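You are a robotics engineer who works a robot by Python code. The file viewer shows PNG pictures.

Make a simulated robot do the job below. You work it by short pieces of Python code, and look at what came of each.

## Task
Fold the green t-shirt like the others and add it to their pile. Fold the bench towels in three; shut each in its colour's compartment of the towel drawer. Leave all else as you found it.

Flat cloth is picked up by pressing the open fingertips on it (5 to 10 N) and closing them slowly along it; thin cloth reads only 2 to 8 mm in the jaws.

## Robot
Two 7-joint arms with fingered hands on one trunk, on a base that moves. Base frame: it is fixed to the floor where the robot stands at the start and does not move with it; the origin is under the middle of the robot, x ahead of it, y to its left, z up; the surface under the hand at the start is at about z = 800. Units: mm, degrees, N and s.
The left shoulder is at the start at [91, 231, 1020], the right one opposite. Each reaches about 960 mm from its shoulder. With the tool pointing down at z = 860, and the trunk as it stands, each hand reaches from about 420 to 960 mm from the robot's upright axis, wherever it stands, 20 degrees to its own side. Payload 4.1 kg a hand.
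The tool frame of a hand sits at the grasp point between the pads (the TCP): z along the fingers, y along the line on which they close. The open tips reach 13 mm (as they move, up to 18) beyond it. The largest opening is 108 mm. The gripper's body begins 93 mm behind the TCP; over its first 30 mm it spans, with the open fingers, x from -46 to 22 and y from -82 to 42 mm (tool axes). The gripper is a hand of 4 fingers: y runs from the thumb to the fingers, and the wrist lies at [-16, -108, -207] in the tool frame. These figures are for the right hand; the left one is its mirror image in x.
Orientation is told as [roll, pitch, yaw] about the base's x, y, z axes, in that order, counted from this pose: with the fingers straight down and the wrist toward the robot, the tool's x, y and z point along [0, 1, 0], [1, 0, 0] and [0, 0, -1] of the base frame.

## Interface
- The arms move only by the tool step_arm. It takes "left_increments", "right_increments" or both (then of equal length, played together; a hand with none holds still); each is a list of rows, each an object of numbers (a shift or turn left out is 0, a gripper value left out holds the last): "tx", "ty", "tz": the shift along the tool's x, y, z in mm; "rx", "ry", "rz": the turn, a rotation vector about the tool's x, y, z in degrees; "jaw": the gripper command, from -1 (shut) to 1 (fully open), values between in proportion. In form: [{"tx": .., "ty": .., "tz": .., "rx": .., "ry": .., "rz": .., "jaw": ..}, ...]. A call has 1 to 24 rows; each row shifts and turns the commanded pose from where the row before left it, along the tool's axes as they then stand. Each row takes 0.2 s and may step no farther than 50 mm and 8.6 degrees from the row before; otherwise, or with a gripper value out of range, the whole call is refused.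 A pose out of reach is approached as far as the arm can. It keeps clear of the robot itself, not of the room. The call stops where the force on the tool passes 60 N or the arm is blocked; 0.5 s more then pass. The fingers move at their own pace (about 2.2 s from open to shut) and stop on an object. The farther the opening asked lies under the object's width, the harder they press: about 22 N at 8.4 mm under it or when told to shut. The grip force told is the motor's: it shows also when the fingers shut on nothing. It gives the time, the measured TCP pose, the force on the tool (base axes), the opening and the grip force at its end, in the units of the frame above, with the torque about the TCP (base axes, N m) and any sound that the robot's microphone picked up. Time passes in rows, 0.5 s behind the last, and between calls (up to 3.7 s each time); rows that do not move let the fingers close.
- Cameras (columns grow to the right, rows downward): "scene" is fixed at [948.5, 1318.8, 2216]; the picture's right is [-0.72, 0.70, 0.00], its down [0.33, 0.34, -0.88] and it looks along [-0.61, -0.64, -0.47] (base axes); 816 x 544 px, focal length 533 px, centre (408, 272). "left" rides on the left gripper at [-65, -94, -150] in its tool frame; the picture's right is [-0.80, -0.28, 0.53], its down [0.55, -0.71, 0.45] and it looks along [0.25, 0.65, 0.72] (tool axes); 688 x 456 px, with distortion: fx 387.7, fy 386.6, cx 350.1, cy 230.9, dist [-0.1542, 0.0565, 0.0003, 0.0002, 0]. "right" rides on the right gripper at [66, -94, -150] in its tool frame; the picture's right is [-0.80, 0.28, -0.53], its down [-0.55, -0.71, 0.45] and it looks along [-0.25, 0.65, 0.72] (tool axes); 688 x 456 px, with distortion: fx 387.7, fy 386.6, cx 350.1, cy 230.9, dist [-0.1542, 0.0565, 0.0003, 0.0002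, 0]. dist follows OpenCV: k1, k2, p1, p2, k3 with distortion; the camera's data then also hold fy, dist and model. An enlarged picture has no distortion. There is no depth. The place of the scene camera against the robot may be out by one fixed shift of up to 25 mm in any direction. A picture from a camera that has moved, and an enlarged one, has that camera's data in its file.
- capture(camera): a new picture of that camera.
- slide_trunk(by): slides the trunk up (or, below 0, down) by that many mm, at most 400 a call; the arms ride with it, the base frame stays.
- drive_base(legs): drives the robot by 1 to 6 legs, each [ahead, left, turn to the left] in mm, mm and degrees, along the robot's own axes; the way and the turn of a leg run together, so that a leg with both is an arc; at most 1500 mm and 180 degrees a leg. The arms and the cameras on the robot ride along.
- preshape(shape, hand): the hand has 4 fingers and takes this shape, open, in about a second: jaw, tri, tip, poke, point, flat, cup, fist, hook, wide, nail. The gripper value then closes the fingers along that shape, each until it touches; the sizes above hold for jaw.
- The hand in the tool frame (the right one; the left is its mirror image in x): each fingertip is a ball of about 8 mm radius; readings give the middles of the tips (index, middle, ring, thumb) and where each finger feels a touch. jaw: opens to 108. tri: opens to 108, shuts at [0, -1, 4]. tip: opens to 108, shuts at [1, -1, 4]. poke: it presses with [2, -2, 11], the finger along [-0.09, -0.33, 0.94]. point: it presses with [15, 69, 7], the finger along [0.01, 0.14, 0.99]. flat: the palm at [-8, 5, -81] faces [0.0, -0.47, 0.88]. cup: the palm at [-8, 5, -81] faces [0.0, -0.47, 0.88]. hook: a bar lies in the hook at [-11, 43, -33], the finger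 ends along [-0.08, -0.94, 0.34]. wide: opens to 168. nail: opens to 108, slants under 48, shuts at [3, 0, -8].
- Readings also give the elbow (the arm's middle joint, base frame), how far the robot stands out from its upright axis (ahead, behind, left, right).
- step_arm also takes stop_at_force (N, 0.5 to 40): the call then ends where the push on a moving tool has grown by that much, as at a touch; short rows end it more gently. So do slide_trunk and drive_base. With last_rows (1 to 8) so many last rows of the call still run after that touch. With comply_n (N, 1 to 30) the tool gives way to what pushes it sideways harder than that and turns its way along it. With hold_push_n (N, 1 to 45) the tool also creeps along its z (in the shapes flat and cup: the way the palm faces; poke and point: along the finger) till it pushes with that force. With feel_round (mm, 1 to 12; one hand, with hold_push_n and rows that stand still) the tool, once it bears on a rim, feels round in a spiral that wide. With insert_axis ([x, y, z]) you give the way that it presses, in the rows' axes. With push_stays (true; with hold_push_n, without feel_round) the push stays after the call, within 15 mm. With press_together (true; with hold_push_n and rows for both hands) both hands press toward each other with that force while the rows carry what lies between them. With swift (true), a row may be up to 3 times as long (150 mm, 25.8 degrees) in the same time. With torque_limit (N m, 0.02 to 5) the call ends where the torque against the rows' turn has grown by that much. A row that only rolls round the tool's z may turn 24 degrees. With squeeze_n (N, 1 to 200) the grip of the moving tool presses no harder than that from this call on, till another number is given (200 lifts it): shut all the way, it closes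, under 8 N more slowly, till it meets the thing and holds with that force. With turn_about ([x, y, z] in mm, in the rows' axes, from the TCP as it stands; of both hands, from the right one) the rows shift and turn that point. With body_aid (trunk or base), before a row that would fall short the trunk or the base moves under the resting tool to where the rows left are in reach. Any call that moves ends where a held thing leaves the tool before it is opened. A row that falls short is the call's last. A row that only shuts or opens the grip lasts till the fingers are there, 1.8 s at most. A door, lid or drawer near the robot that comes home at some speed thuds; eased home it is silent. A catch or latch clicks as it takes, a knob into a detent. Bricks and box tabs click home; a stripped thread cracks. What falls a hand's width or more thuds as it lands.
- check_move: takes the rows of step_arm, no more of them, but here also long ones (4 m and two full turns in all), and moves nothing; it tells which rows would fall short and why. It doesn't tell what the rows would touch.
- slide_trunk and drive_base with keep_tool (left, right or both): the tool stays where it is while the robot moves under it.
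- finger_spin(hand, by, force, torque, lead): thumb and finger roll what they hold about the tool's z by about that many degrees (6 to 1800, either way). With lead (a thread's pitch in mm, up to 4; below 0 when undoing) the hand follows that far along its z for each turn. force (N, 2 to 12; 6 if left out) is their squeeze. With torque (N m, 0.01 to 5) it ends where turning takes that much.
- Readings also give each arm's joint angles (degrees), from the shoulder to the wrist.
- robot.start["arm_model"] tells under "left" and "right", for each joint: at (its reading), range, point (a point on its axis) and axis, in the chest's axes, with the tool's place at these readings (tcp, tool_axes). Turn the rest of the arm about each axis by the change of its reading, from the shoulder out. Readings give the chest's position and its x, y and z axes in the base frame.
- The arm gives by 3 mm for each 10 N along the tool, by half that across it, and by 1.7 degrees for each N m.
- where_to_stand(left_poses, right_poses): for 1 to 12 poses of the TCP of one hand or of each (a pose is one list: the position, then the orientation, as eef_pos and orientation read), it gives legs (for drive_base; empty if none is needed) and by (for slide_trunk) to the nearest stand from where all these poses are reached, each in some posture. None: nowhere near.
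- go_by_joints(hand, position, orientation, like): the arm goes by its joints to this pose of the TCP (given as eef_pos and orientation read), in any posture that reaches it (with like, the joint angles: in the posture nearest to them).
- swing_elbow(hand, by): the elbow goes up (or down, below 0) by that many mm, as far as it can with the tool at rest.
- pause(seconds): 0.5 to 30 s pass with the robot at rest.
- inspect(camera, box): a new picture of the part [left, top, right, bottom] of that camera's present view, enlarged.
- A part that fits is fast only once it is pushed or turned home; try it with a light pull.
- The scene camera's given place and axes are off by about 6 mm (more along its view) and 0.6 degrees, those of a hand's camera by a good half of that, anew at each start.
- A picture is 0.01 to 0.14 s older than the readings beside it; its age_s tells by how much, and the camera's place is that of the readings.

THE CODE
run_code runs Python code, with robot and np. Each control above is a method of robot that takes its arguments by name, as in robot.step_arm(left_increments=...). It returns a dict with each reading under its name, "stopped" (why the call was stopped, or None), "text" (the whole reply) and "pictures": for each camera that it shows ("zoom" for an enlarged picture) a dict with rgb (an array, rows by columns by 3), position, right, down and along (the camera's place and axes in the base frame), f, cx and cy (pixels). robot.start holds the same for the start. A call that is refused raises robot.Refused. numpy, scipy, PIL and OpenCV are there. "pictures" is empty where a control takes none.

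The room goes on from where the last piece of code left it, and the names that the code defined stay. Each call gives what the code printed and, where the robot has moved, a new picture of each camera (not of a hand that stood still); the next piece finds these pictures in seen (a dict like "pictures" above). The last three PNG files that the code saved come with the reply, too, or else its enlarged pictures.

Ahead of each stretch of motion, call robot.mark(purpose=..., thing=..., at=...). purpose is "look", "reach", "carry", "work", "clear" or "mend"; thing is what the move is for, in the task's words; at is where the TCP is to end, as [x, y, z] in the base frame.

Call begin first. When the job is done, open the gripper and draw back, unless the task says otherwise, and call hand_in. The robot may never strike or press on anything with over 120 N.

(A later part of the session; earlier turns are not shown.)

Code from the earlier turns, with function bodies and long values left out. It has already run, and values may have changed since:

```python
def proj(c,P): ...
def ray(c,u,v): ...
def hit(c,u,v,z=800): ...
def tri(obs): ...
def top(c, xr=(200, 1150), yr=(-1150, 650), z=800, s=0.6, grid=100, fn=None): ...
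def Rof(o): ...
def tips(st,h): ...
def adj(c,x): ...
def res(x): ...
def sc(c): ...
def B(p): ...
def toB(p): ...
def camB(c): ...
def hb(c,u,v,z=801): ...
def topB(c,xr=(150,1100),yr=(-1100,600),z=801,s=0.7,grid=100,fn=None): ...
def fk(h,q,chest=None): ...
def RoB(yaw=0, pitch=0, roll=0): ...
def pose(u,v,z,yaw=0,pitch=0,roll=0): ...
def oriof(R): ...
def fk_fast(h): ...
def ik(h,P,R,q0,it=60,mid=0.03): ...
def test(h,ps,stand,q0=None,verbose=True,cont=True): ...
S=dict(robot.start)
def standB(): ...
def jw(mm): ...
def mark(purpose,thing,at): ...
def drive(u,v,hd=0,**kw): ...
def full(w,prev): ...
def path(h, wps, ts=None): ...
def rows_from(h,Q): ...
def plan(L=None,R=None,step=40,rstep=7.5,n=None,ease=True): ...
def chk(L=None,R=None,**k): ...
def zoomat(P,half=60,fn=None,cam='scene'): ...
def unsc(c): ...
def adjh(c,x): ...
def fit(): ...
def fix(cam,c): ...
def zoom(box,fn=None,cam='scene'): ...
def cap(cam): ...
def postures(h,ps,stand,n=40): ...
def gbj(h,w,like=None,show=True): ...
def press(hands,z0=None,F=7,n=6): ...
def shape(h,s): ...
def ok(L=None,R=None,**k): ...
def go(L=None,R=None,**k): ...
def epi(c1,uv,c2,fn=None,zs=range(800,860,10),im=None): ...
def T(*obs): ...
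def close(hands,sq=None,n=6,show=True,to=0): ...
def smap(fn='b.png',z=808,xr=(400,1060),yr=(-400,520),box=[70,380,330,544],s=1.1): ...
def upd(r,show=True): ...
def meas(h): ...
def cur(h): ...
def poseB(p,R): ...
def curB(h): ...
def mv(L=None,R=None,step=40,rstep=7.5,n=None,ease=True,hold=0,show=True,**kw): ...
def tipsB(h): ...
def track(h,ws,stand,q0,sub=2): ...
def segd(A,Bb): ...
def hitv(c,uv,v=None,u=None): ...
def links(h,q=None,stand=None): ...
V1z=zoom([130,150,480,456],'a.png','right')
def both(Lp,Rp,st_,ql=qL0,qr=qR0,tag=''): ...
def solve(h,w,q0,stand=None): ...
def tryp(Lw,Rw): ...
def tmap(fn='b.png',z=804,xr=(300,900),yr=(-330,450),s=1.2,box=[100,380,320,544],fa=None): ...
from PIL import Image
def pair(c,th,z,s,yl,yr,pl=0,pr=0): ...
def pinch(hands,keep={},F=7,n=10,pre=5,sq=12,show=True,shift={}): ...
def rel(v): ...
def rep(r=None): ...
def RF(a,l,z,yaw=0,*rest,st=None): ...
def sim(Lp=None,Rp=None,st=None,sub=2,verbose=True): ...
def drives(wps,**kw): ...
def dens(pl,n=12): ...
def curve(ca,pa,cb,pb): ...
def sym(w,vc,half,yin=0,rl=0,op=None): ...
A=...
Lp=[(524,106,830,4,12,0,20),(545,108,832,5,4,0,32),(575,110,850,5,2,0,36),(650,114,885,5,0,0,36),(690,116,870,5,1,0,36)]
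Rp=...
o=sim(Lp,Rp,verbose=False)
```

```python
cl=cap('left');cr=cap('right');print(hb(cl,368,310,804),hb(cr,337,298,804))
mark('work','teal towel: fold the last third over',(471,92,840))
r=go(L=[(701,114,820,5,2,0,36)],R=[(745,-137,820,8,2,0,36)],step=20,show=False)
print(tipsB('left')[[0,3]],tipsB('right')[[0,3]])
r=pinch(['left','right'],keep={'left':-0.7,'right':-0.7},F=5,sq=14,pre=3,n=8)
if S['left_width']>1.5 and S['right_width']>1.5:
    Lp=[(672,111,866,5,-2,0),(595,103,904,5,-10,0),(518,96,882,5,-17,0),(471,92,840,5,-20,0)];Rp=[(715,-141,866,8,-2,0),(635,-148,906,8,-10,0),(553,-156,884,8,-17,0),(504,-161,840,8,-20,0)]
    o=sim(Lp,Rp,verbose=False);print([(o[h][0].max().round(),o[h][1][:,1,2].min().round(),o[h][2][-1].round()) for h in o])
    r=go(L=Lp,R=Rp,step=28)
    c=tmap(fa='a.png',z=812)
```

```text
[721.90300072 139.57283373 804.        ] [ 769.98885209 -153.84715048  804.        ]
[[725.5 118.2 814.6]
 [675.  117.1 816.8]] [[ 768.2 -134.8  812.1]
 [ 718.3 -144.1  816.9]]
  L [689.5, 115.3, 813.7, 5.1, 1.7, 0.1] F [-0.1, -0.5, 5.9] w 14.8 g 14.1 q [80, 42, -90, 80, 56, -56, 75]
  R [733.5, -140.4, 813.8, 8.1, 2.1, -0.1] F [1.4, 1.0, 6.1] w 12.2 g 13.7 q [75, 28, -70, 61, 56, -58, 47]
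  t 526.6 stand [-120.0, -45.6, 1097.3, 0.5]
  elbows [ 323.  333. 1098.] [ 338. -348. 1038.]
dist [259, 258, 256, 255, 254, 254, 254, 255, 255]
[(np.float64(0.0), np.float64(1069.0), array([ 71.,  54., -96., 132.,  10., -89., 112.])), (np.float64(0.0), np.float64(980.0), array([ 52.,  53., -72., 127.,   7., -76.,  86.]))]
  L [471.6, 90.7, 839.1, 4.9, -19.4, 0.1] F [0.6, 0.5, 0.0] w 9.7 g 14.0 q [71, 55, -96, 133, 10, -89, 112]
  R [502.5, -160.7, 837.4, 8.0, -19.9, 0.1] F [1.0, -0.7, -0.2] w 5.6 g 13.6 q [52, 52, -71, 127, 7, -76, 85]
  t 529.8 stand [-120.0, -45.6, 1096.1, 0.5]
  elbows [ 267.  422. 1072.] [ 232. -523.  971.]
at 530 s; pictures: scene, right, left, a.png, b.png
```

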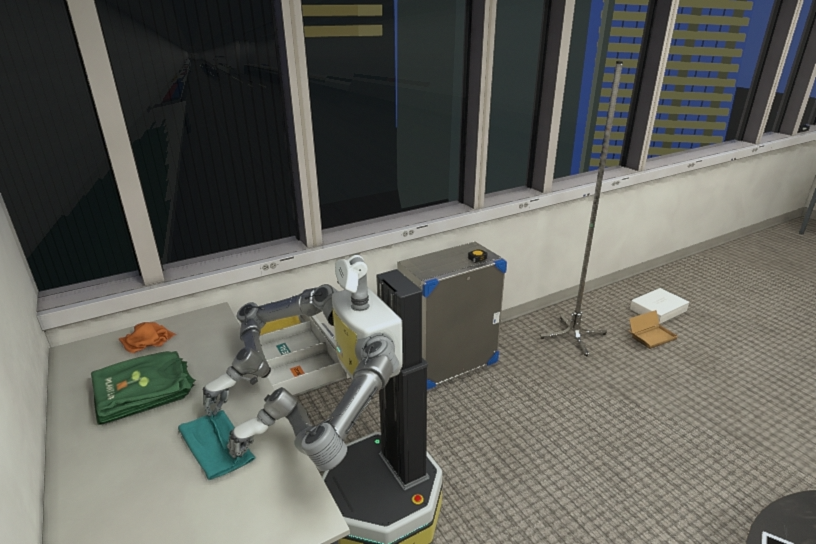

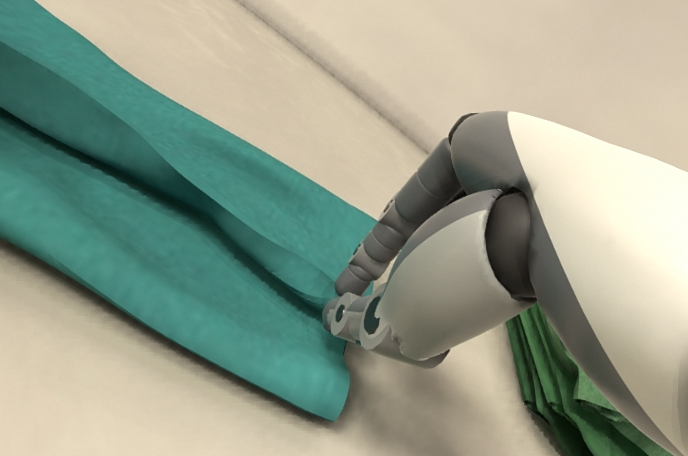

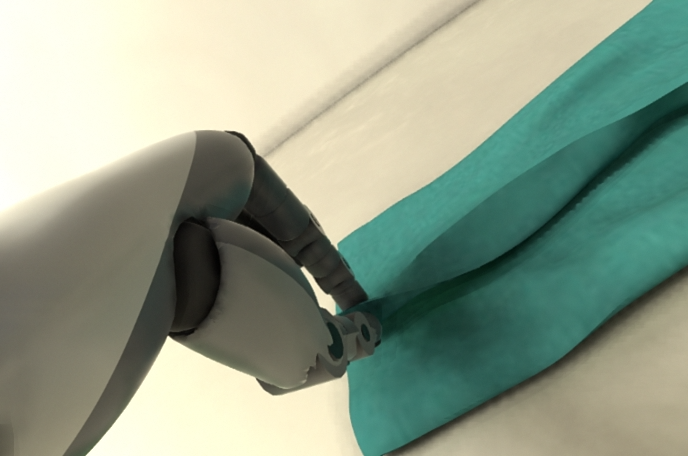

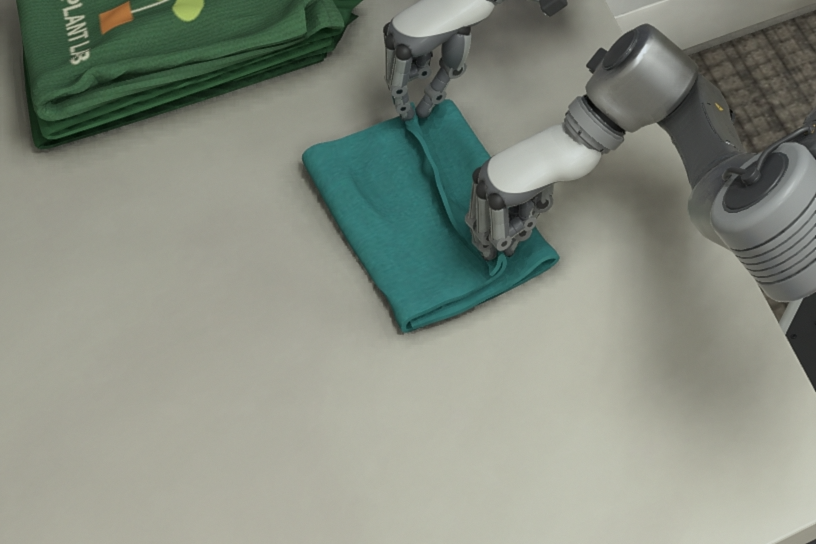

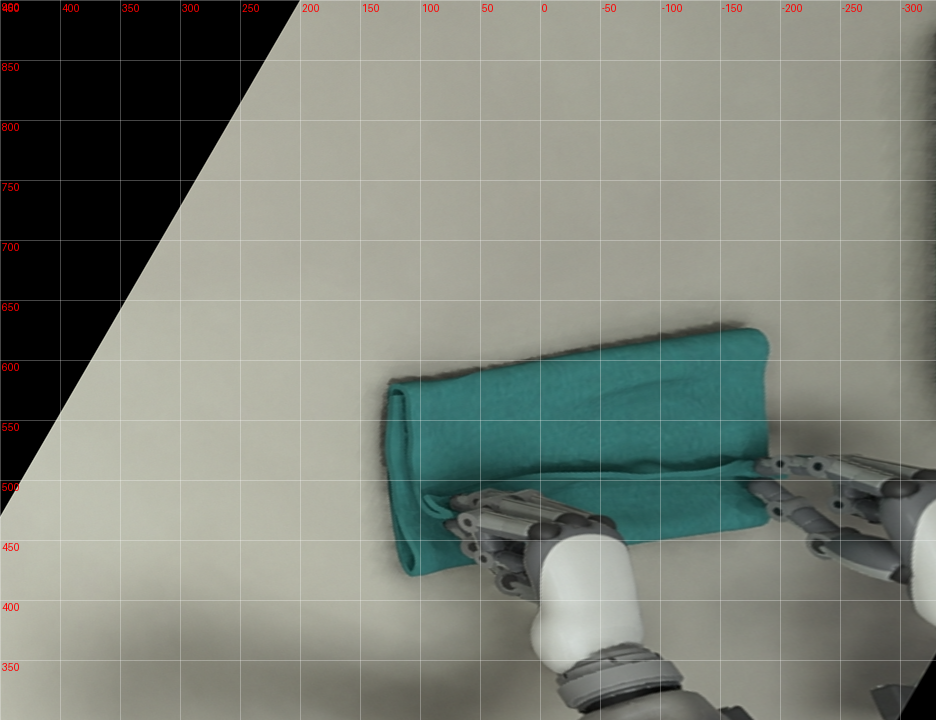

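```python
mark('clear','teal towel: let the edge unroll',(425,88,840))
Lp=[(459,90,836,4,-10,0,22),(436,88,836,0,0,0,30),(412,86,840,-8,3,0,32),(440,92,890,-35,0,0,35),(495,108,875,-83,-8,0,35)]
Rp=[(492,-162,836,10,-10,0,22),(470,-164,836,14,0,0,30),(446,-167,840,22,3,0,32),(480,-170,890,50,0,0,35),(538,-165,875,96,-8,0,35)]
o=sim(Lp,Rp)
if min(o[h][1][:,1,2].min() for h in o)>930:
    r=go(L=Lp[:3],R=Rp[:3],step=18,show=False)
    mark('reach','teal towel: both ends of the packet',(497,106,825))
    r=go(L=Lp[3:],R=Rp[3:],step=35)
    c=tmap(fa='a.png',z=815)
```

```text
left err [0.0, 0.0, 0.0, 0.0, 0.0, 0.0, 0.0, 0.0, 0.0, 0.0, 0.0] elbow z [1068.0, 1077.0, 1086.0, 1097.0, 1107.0, 1112.0, 1118.0, 1141.0, 1166.0, 1191.0, 1159.0] 
 [[ 71.  54. -96. 132.  10. -89. 112.]
 [ 73.  56. -93. 133.  23. -84. 109.]
 [ 76.  58. -91. 135.  37. -79. 103.]
 [ 77.  61. -91. 138.  40. -74.  96.]
 [ 83.  69. -90. 133.  51. -50.  63.]
 [ 82.  65. -83. 105. 125. -41. -44.]]
right err [0.0, 0.0, 0.0, 0.0, 0.0, 0.0, 0.0, 0.0, 0.0, 0.0, 0.0] elbow z [976.0, 988.0, 1000.0, 1014.0, 1027.0, 1035.0, 1043.0, 1071.0, 1100.0, 1103.0, 1076.0] 
 [[ 51.  52. -71. 127.   8. -76.  85.]
 [ 56.  54. -70. 127.  23. -76.  81.]
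 [ 60.  56. -69. 128.  38. -76.  75.]
 [ 61.  59. -69. 131.  44. -72.  68.]
 [ 68.  64. -67. 123.  69. -53.  29.]
 [ 70.  52. -59.  88. 119. -65. -53.]]
dist [255, 255, 254, 254, 254, 255, 255, 260, 265, 271, 276]
  L [495.4, 107.1, 871.8, -82.9, -8.0, -0.3] F [-0.3, 0.5, 0.0] w 33.7 g 0.0 q [80, 66, -80, 106, 123, -42, -42]
  R [538.0, -165.1, 872.3, 96.1, -8.0, 0.2] F [0.0, 0.3, 0.6] w 36.8 g 0.0 q [69, 51, -57, 89, 117, -67, -52]
  t 534.9 stand [-120.0, -45.6, 1096.5, 0.5]
  elbows [ 237.  460. 1154.] [ 284. -495. 1068.]
at 535 s; pictures: scene, right, left, a.png, b.png
```

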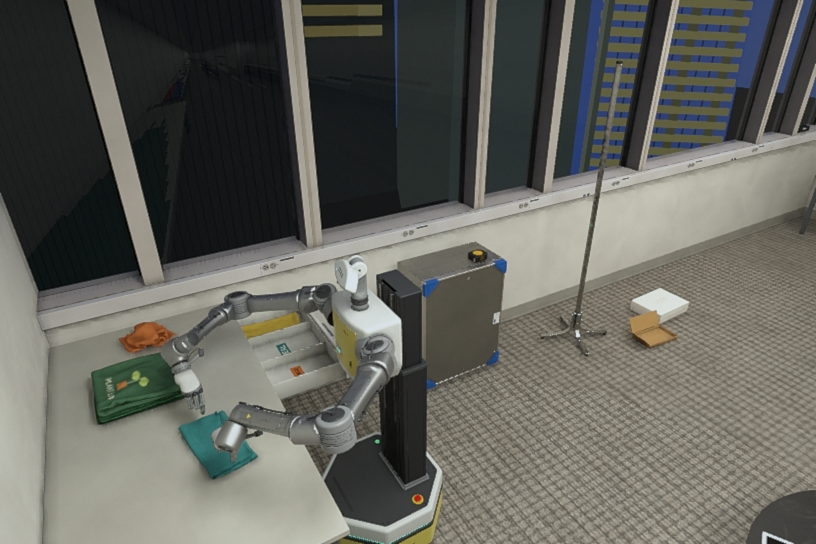

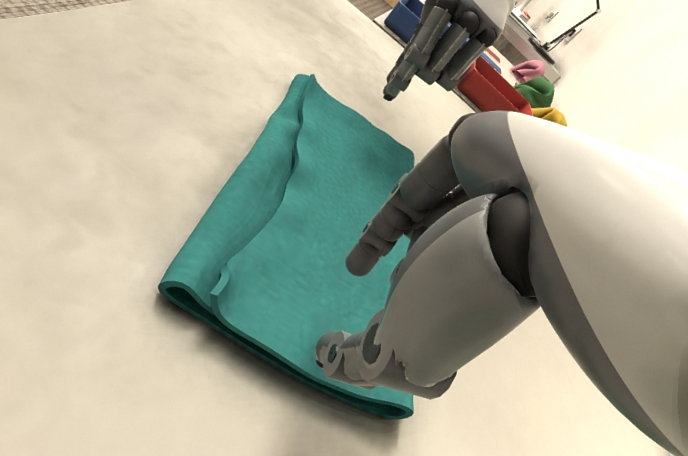

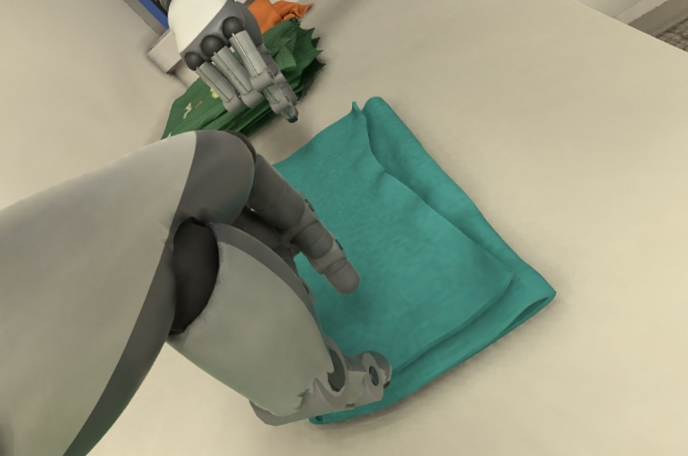

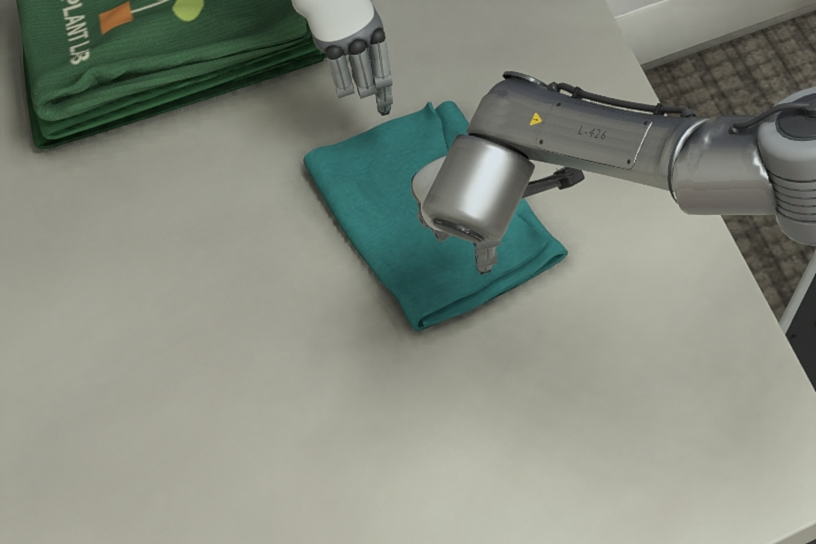

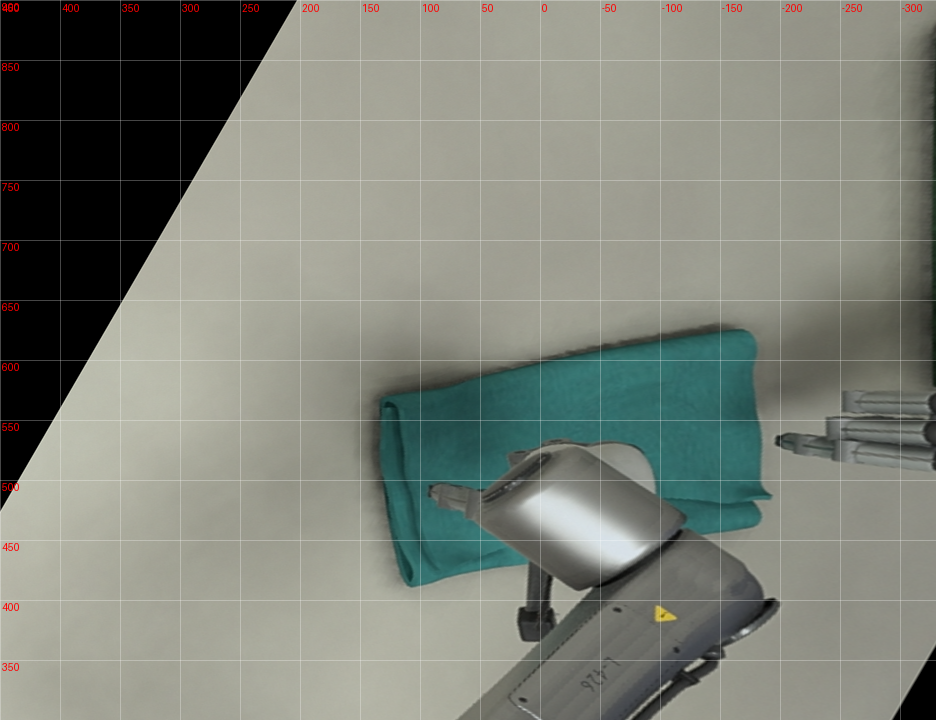

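```python
cl=cap('left');cr=cap('right')
print('L lower',[hb(cl,*p,802).round().tolist() for p in[(400,398),(450,368),(500,338)]],'top',[hb(cl,*p,816).round().tolist() for p in[(395,368),(450,335)]])
print('R lower',[hb(cr,*p,802).round().tolist() for p in[(240,347),(300,381),(360,408)]],'top',[hb(cr,*p,816).round().tolist() for p in[(250,339),(300,369)]])
print(T((cl,(556,293)),(cr,(297,74)))[0],T((cl,(375,97)),(cr,(160,288)))[0])
```

```text
L lower [[511.0, 125.0, 802.0], [477.0, 119.0, 802.0], [445.0, 114.0, 802.0]] top [[504.0, 113.0, 816.0], [468.0, 107.0, 816.0]]
R lower [[515.0, -182.0, 802.0], [556.0, -179.0, 802.0], [600.0, -173.0, 802.0]] top [[516.0, -182.0, 816.0], [549.0, -180.0, 816.0]]
[409.  106.7 809.1] [ 463.  -186.3  814.2]
at 535 s; pictures: none, as the robot has not moved
```

```python
r=go(L=[(495,102,824,-81,-10,0,35)],R=[(540,-161,824,99,-10,0,35)],step=20,show=False)
print(tipsB('left')[[0,3]],tipsB('right')[[0,3]])
r=pinch(['left','right'],keep={'left':0.6,'right':0.6},F=6,sq=18,pre=4,n=8)
mark('carry','teal towel',(510,50,1005))
if S['left_width']>3 and S['right_width']>3:
    Lp=[(498,82,865,-82,-5,0),(505,62,930,-90,0,0),(510,52,1005,-101,0,0)];Rp=[(535,-140,865,98,-5,0),(508,-136,930,90,0,0),(473,-141,1005,79,0,0)]
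    r=go(L=Lp,R=Rp,step=25)
    c=zoom([140,340,320,500],'a.png')
```

```text
[[498.   77.9 821.3]
 [492.8 125.9 814.6]] [[ 535.  -137.9  820.3]
 [ 544.2 -187.   812.4]]
  L [495.3, 92.7, 817.0, -81.1, -10.1, -0.4] F [-0.4, 0.1, 6.2] w 12.1 g 17.9 q [76, 63, -84, 105, 121, -34, -44]
  R [536.6, -151.5, 816.4, 98.8, -10.3, 0.1] F [-0.0, -1.1, 6.9] w 14.1 g 18.0 q [64, 47, -57, 84, 116, -66, -59]
  t 539.1 stand [-120.0, -45.6, 1097.8, 0.5]
  elbows [ 243.  447. 1126.] [ 285. -478. 1031.]
  L [512.5, 50.1, 1003.4, -100.9, 0.0, -0.2] F [-0.6, -0.7, 0.0] w 6.2 g 17.9 q [95, 55, -75, 91, 131, -68, -49]
  R [473.8, -139.8, 1002.3, 79.2, 0.3, -0.1] F [-0.1, 0.5, -0.7] w 8.7 g 17.9 q [82, 61, -60, 113, 106, -63, -10]
  t 541.7 stand [-120.0, -45.6, 1095.8, 0.5]
  elbows [ 284.  379. 1214.] [ 263. -520. 1164.]
at 542 s; pictures: scene, right, left, a.png
```

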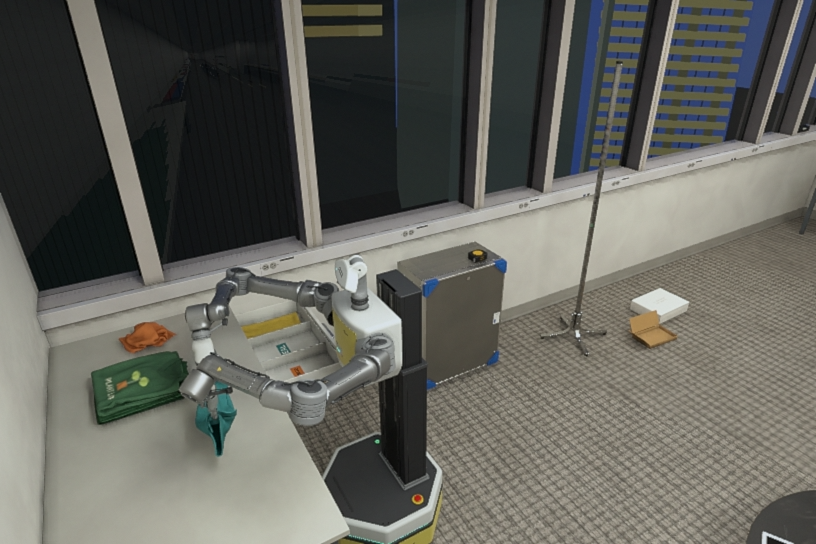

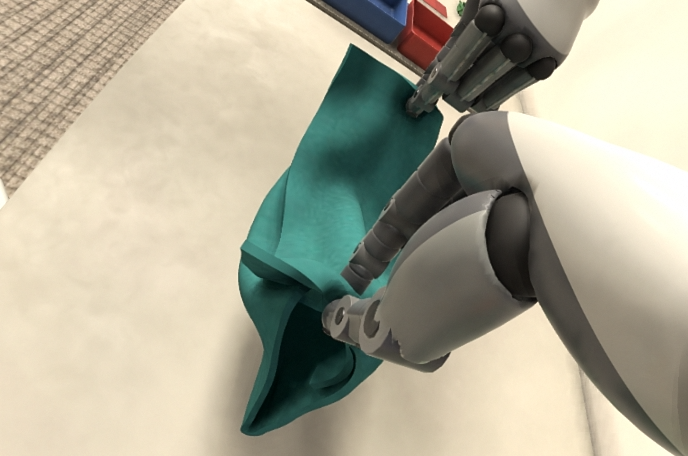

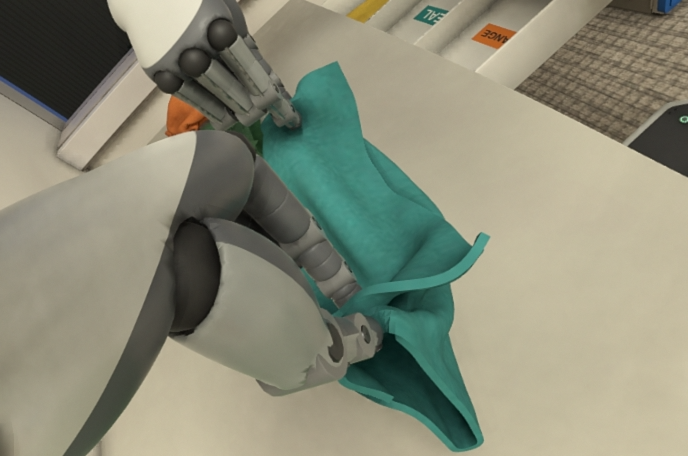

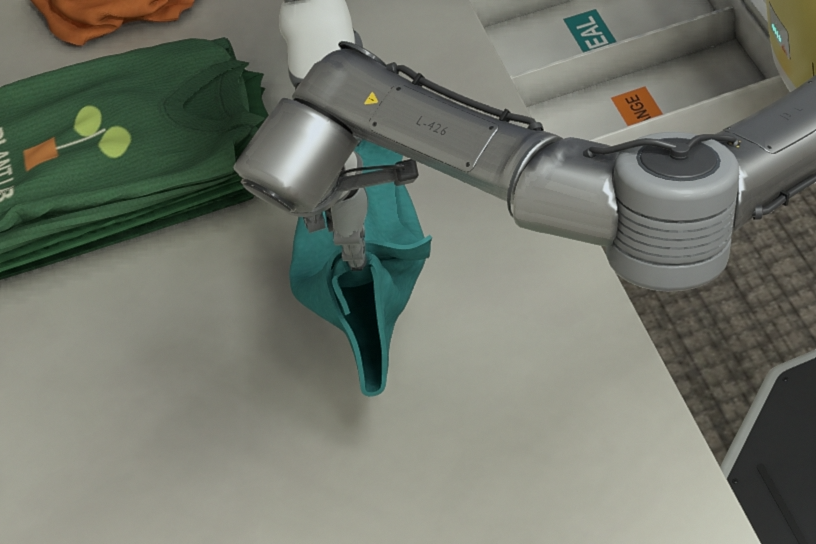

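```python
mark('carry','teal towel to the teal compartment',(189,-618,900))
r=go(L=[(512,48,1065,-101,0,0)],R=[(474,-139,1065,79,0,0)],step=25,show=False)
r=drives([(-30,-20,-79)])
print([l for l in r['text'].split('\n') if 'cut' in l or 'bump' in l])
```

```text
L [191.0, -622.9, 1065.3, -178.5, -0.1, -0.3] F [0.0, 0.4, -0.3] w 5.3 g 17.9 q [99, 55, -72, 87, 134, -74, -47]
  R [2.8, -622.5, 1061.7, 1.4, 0.4, -0.1] F [-0.6, -0.4, -0.4] w 8.1 g 18.0 q [87, 61, -56, 109, 111, -68, -10]
  t 548.5 stand [-36.3, -17.0, 1096.9, -77.7]
  elbows [ 458. -329. 1239.] [-408. -497. 1189.]
[]
at 549 s; pictures: scene, right, left
```

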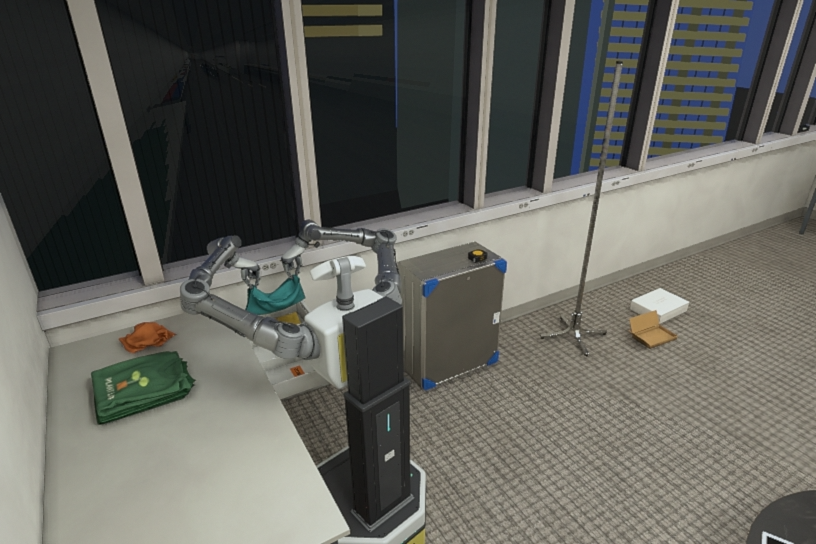

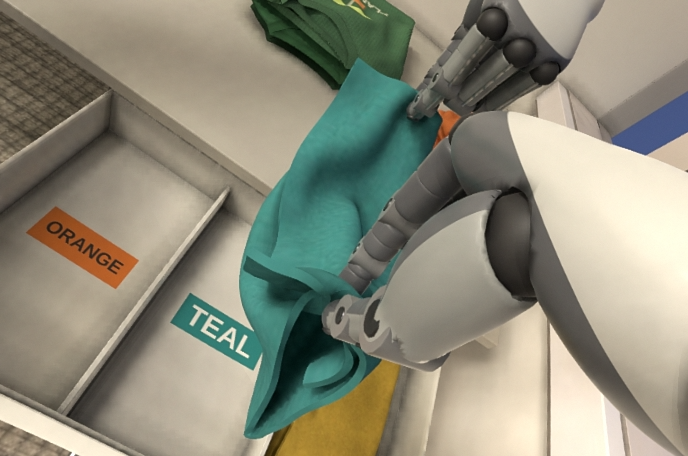

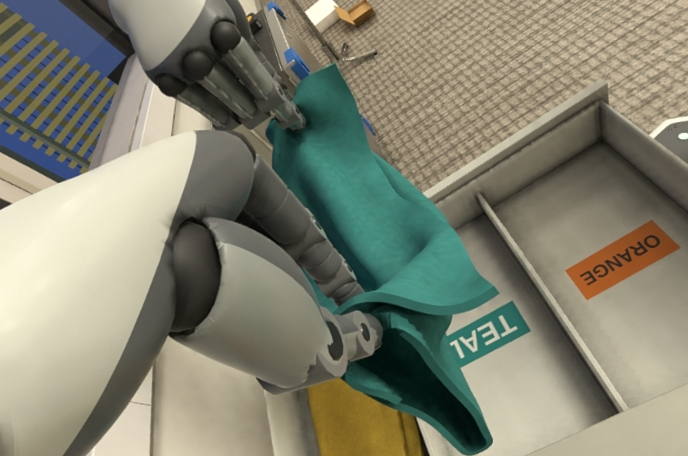

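```python
Lp=[(189,-622,930,-180,2,0),(188,-622,815,-180,6,0)];Rp=[(-2,-622,930,0,2,0),(-6,-622,815,0,6,0)]
r=go(L=Lp,R=Rp,step=30)
c=zoom([215,300,335,380],'a.png')
```

```text
L [189.1, -618.2, 813.8, 179.9, 6.1, -0.1] F [-0.0, 0.2, -0.2] w 5.4 g 18.2 q [84, 48, -85, 94, 116, -55, -50]
  R [-4.6, -621.3, 814.9, -0.2, 6.0, 0.0] F [1.3, 0.6, 0.0] w 7.6 g 17.9 q [69, 55, -72, 113, 86, -54, -7]
  t 551.3 stand [-36.3, -16.9, 1096.5, -77.7]
  elbows [ 454. -354. 1131.] [-408. -505. 1073.]
at 551 s; pictures: scene, right, left, a.png
```

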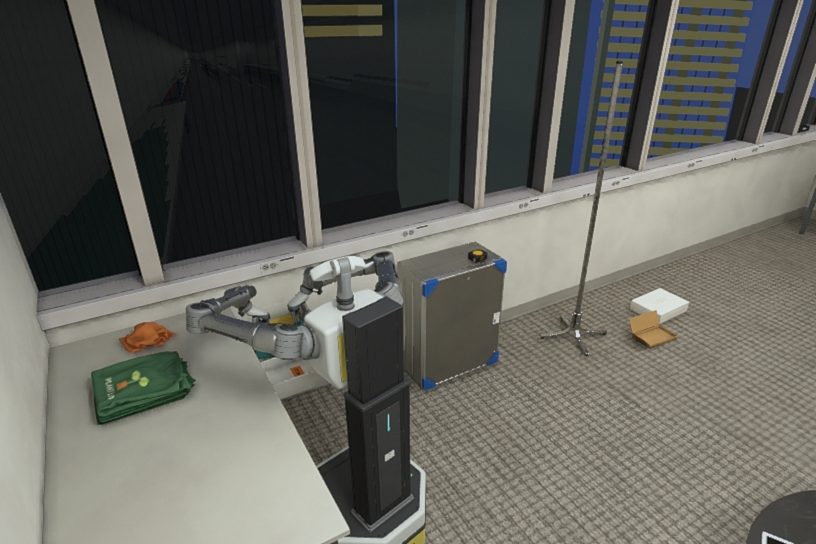

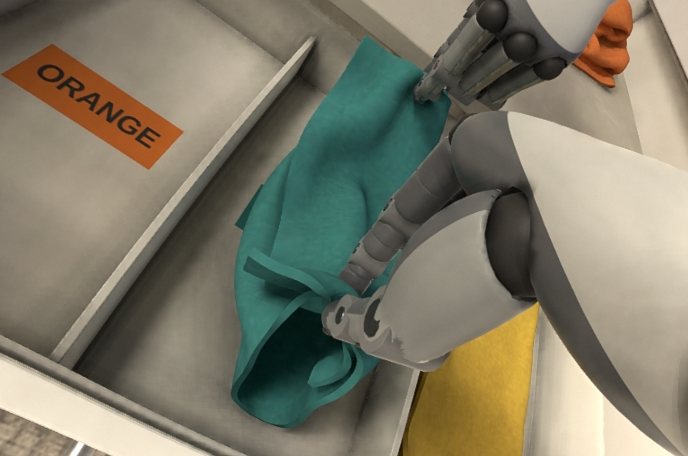

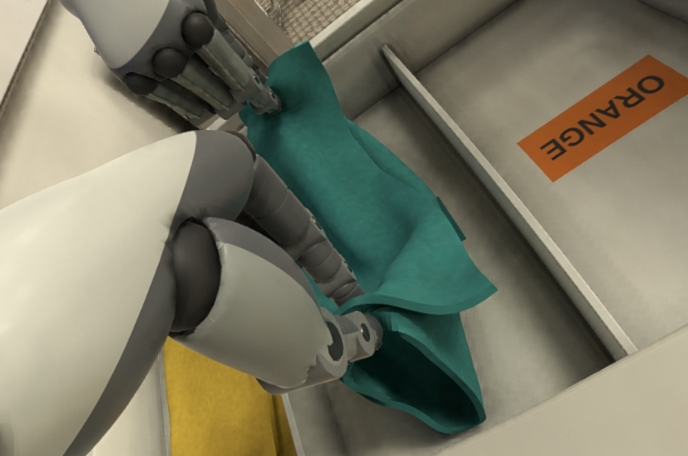

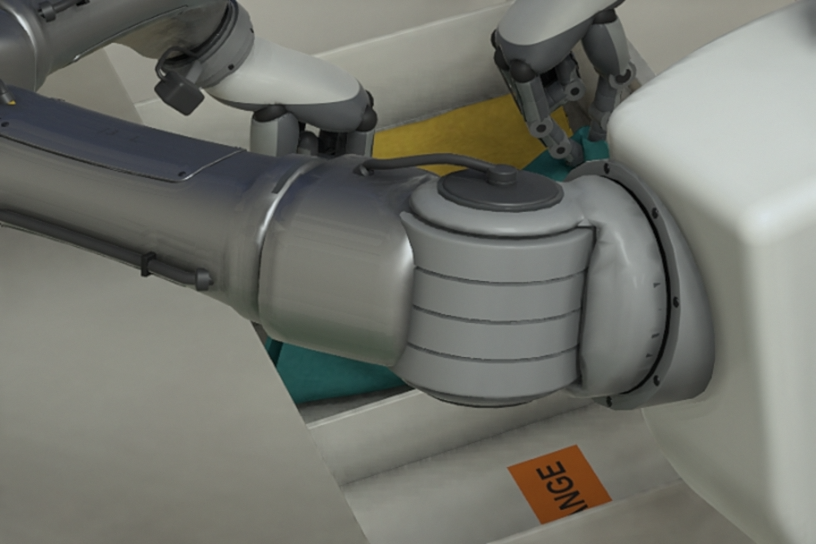

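```python
Lp=[(197,-621,762,-180,12,0)];Rp=[(-16,-622,762,0,12,0)]
r=go(L=Lp,R=Rp,step=10)
```

```text
L [197.3, -617.5, 761.6, -179.9, 12.0, -0.1] F [0.2, 0.4, -0.4] w 5.4 g 18.3 q [83, 45, -90, 93, 110, -52, -48]
  R [-16.3, -622.2, 761.8, 0.1, 12.0, 0.1] F [0.3, 0.8, 0.5] w 7.6 g 17.8 q [68, 52, -76, 110, 81, -56, -7]
  t 553.4 stand [-36.3, -17.0, 1096.8, -77.7]
  elbows [ 442. -367. 1115.] [-392. -506. 1053.]
at 553 s; pictures: scene, right, left
```

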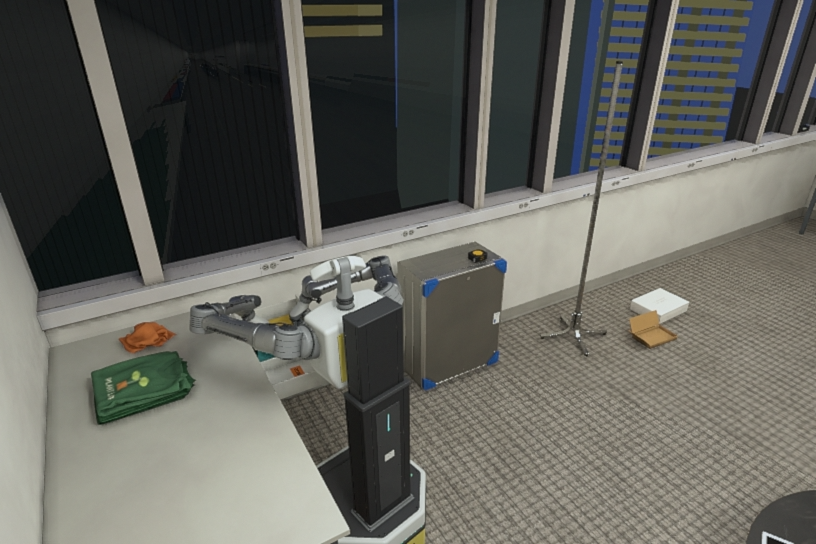

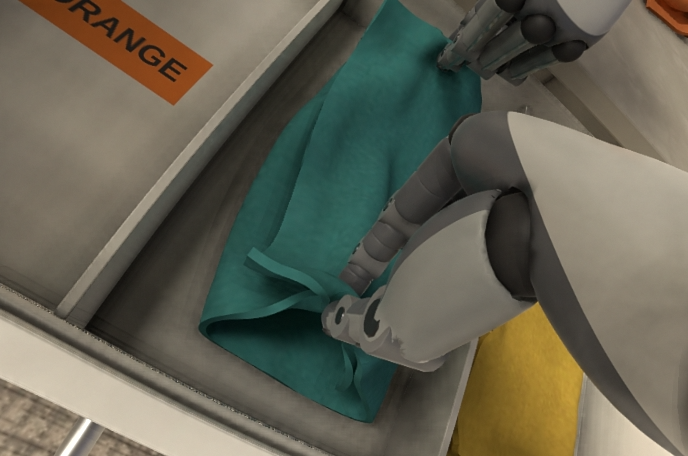

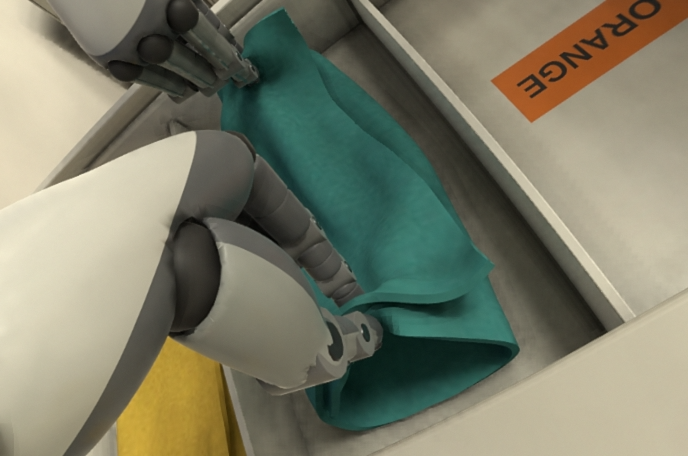

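```python
mark('carry','teal towel: lay it in the teal compartment',(210,-602,709))
Lp=[(203,-607,738,-180,16,0),(207,-603,722,-180,18,0),(209,-602,709,-180,20,0)];Rp=[(-22,-609,738,0,16,0),(-26,-604,722,0,18,0),(-28,-602,709,0,20,0)]
r=go(L=Lp,R=Rp,step=9,stop_at_force=10)
za=zoom([180,250,480,450],'a.png','right');zb=zoom([260,250,560,450],'b.png','left')
```

```text
L [210.5, -600.7, 708.4, -179.8, 20.1, 0.0] F [-0.6, 0.7, 0.3] w 5.3 g 18.0 q [82, 42, -98, 95, 100, -49, -39]
  R [-28.7, -602.6, 708.3, 0.3, 20.0, -0.0] F [0.9, -0.7, -0.2] w 7.5 g 18.2 q [66, 48, -81, 110, 74, -59, -2]
  t 556.4 stand [-36.3, -17.0, 1096.5, -77.7]
  elbows [ 429. -376. 1104.] [-374. -508. 1030.]
at 556 s; pictures: scene, right, left, a.png, b.png
```

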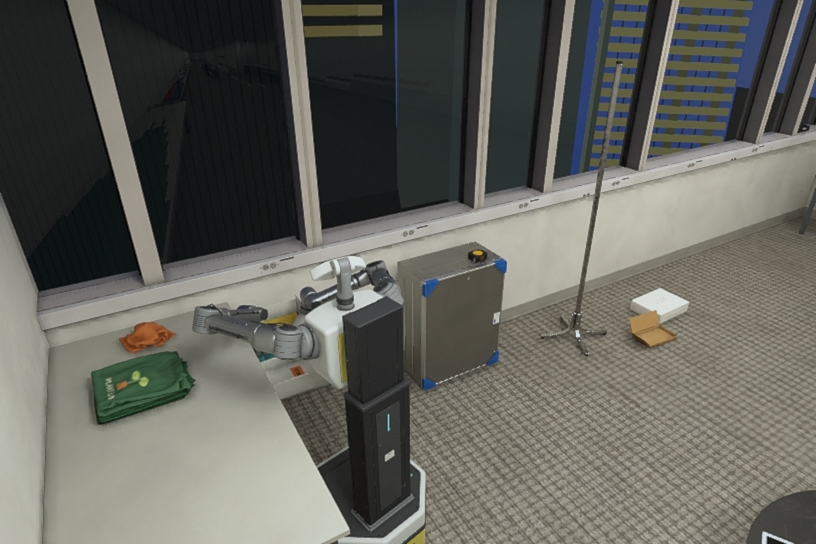

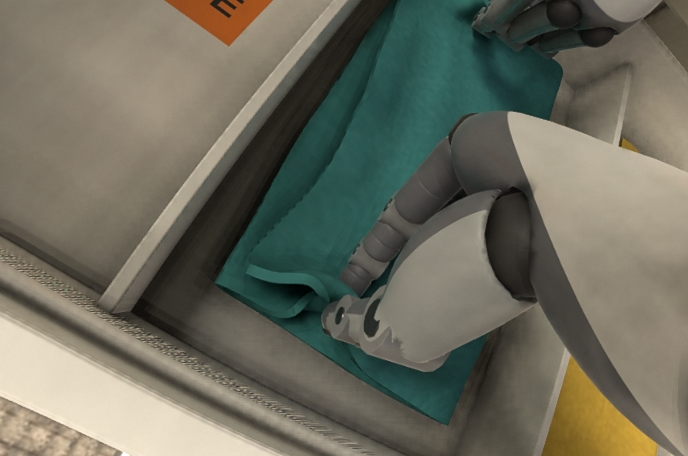

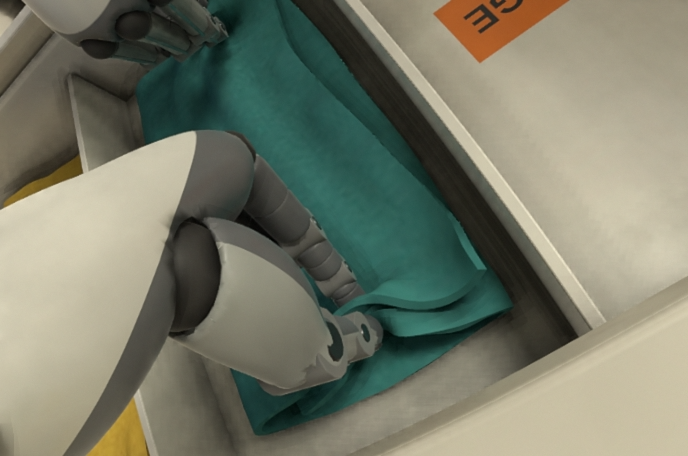

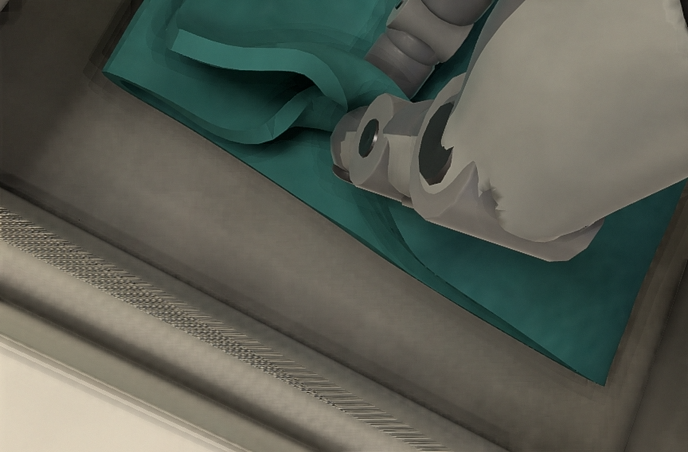

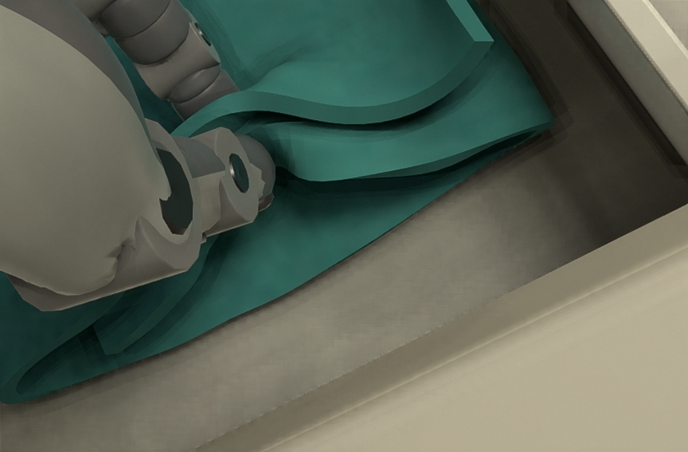

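```python
mark('clear','teal towel',(200,-600,880))
r=go(L=[(210,-602,707,-180,20,0,14),(210,-602,706,-180,20,0,34)],R=[(-30,-602,707,0,20,0,14),(-30,-602,706,0,20,0,34)],n=5,ease=False,show=False)
r=go(L=[(210,-602,737,-180,20,0,34),(200,-600,880,-180,12,0,34)],R=[(-30,-602,737,0,20,0,34),(-25,-600,880,0,12,0,34)],step=30)
c1=zoom([112,312,182,358],'a.png')
```

```text
L [201.0, -595.2, 877.3, 179.7, 12.2, 0.0] F [-0.5, 0.1, -0.1] w 32.2 g 0.1 q [92, 53, -87, 102, 116, -59, -43]
  R [-22.2, -601.2, 881.5, 0.0, 12.0, 0.1] F [0.5, -0.4, 0.6] w 36.1 g 0.0 q [76, 59, -70, 119, 91, -63, -2]
  t 560.8 stand [-36.3, -16.9, 1097.7, -77.7]
  elbows [ 464. -341. 1188.] [-412. -505. 1128.]
at 561 s; pictures: scene, right, left, a.png
```

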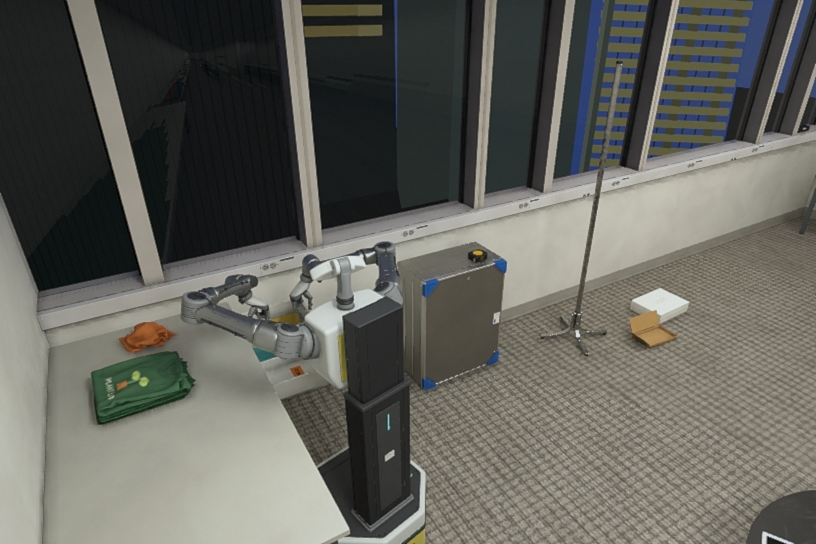

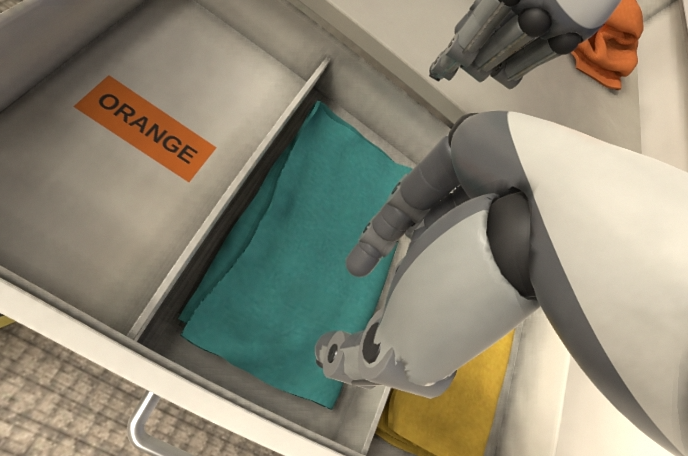

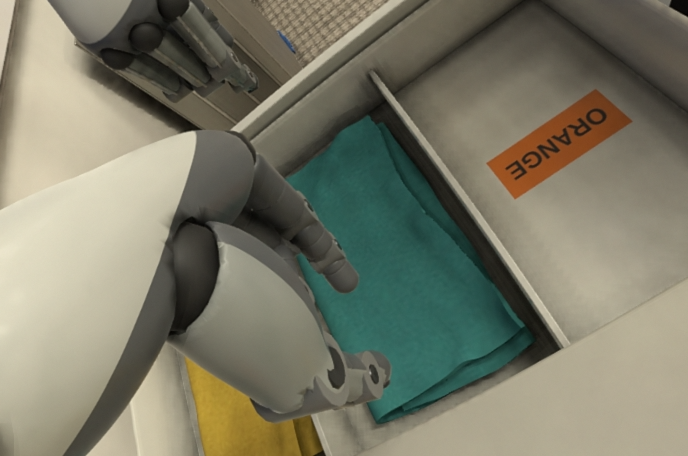

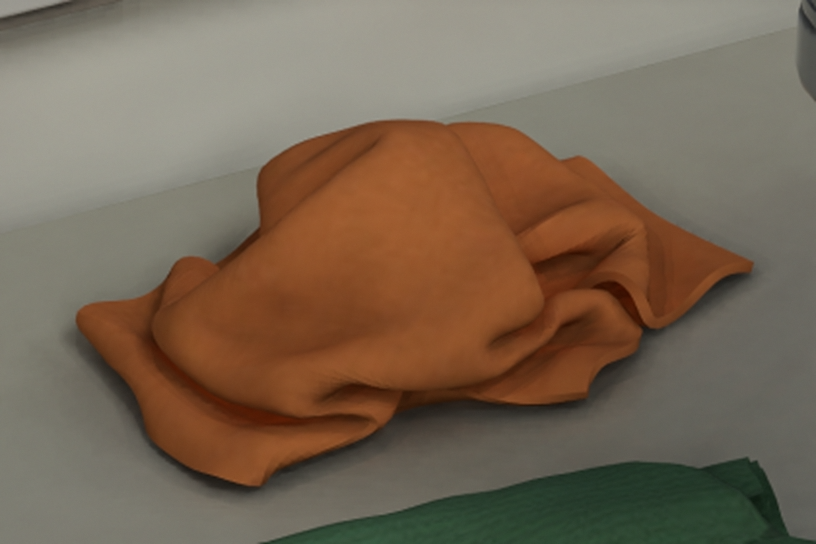

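```python
cl=cap('left');cr=cap('right')
print('teal',T((cl,(533,338)),(cr,(318,101)))[0],T((cl,(372,120)),(cr,(181,333)))[0],hb(cl,378,422,688).round(),hb(cr,334,408,688).round())
z1=zoom([545,0,688,95],'a.png','right')
for p in[(752,267),(575,158),(655,328),(585,398),(262,485),(78,315),(405,400)]: print(p,hb(c1,*p,804).round())
Image.fromarray(V1z['rgb']).save('b.png')
topB(c1,xr=(500,820),yr=(-1020,-700),z=806,s=2.5,grid=20,fn='c.png')
```

```text
teal [ 237.5 -535.6  688.7] [ -59.9 -547.7  685.9] [ 238. -696.  688.] [ -57. -704.  688.]
(752, 267) [ 533. -826.  804.]
(575, 158) [ 583. -947.  804.]
(655, 328) [ 573. -801.  804.]
(585, 398) [ 604. -765.  804.]
(262, 485) [ 719. -767.  804.]
(78, 315) [ 771. -927.  804.]
(405, 400) [ 665. -799.  804.]
at 561 s; pictures: a.png, b.png, c.png
```

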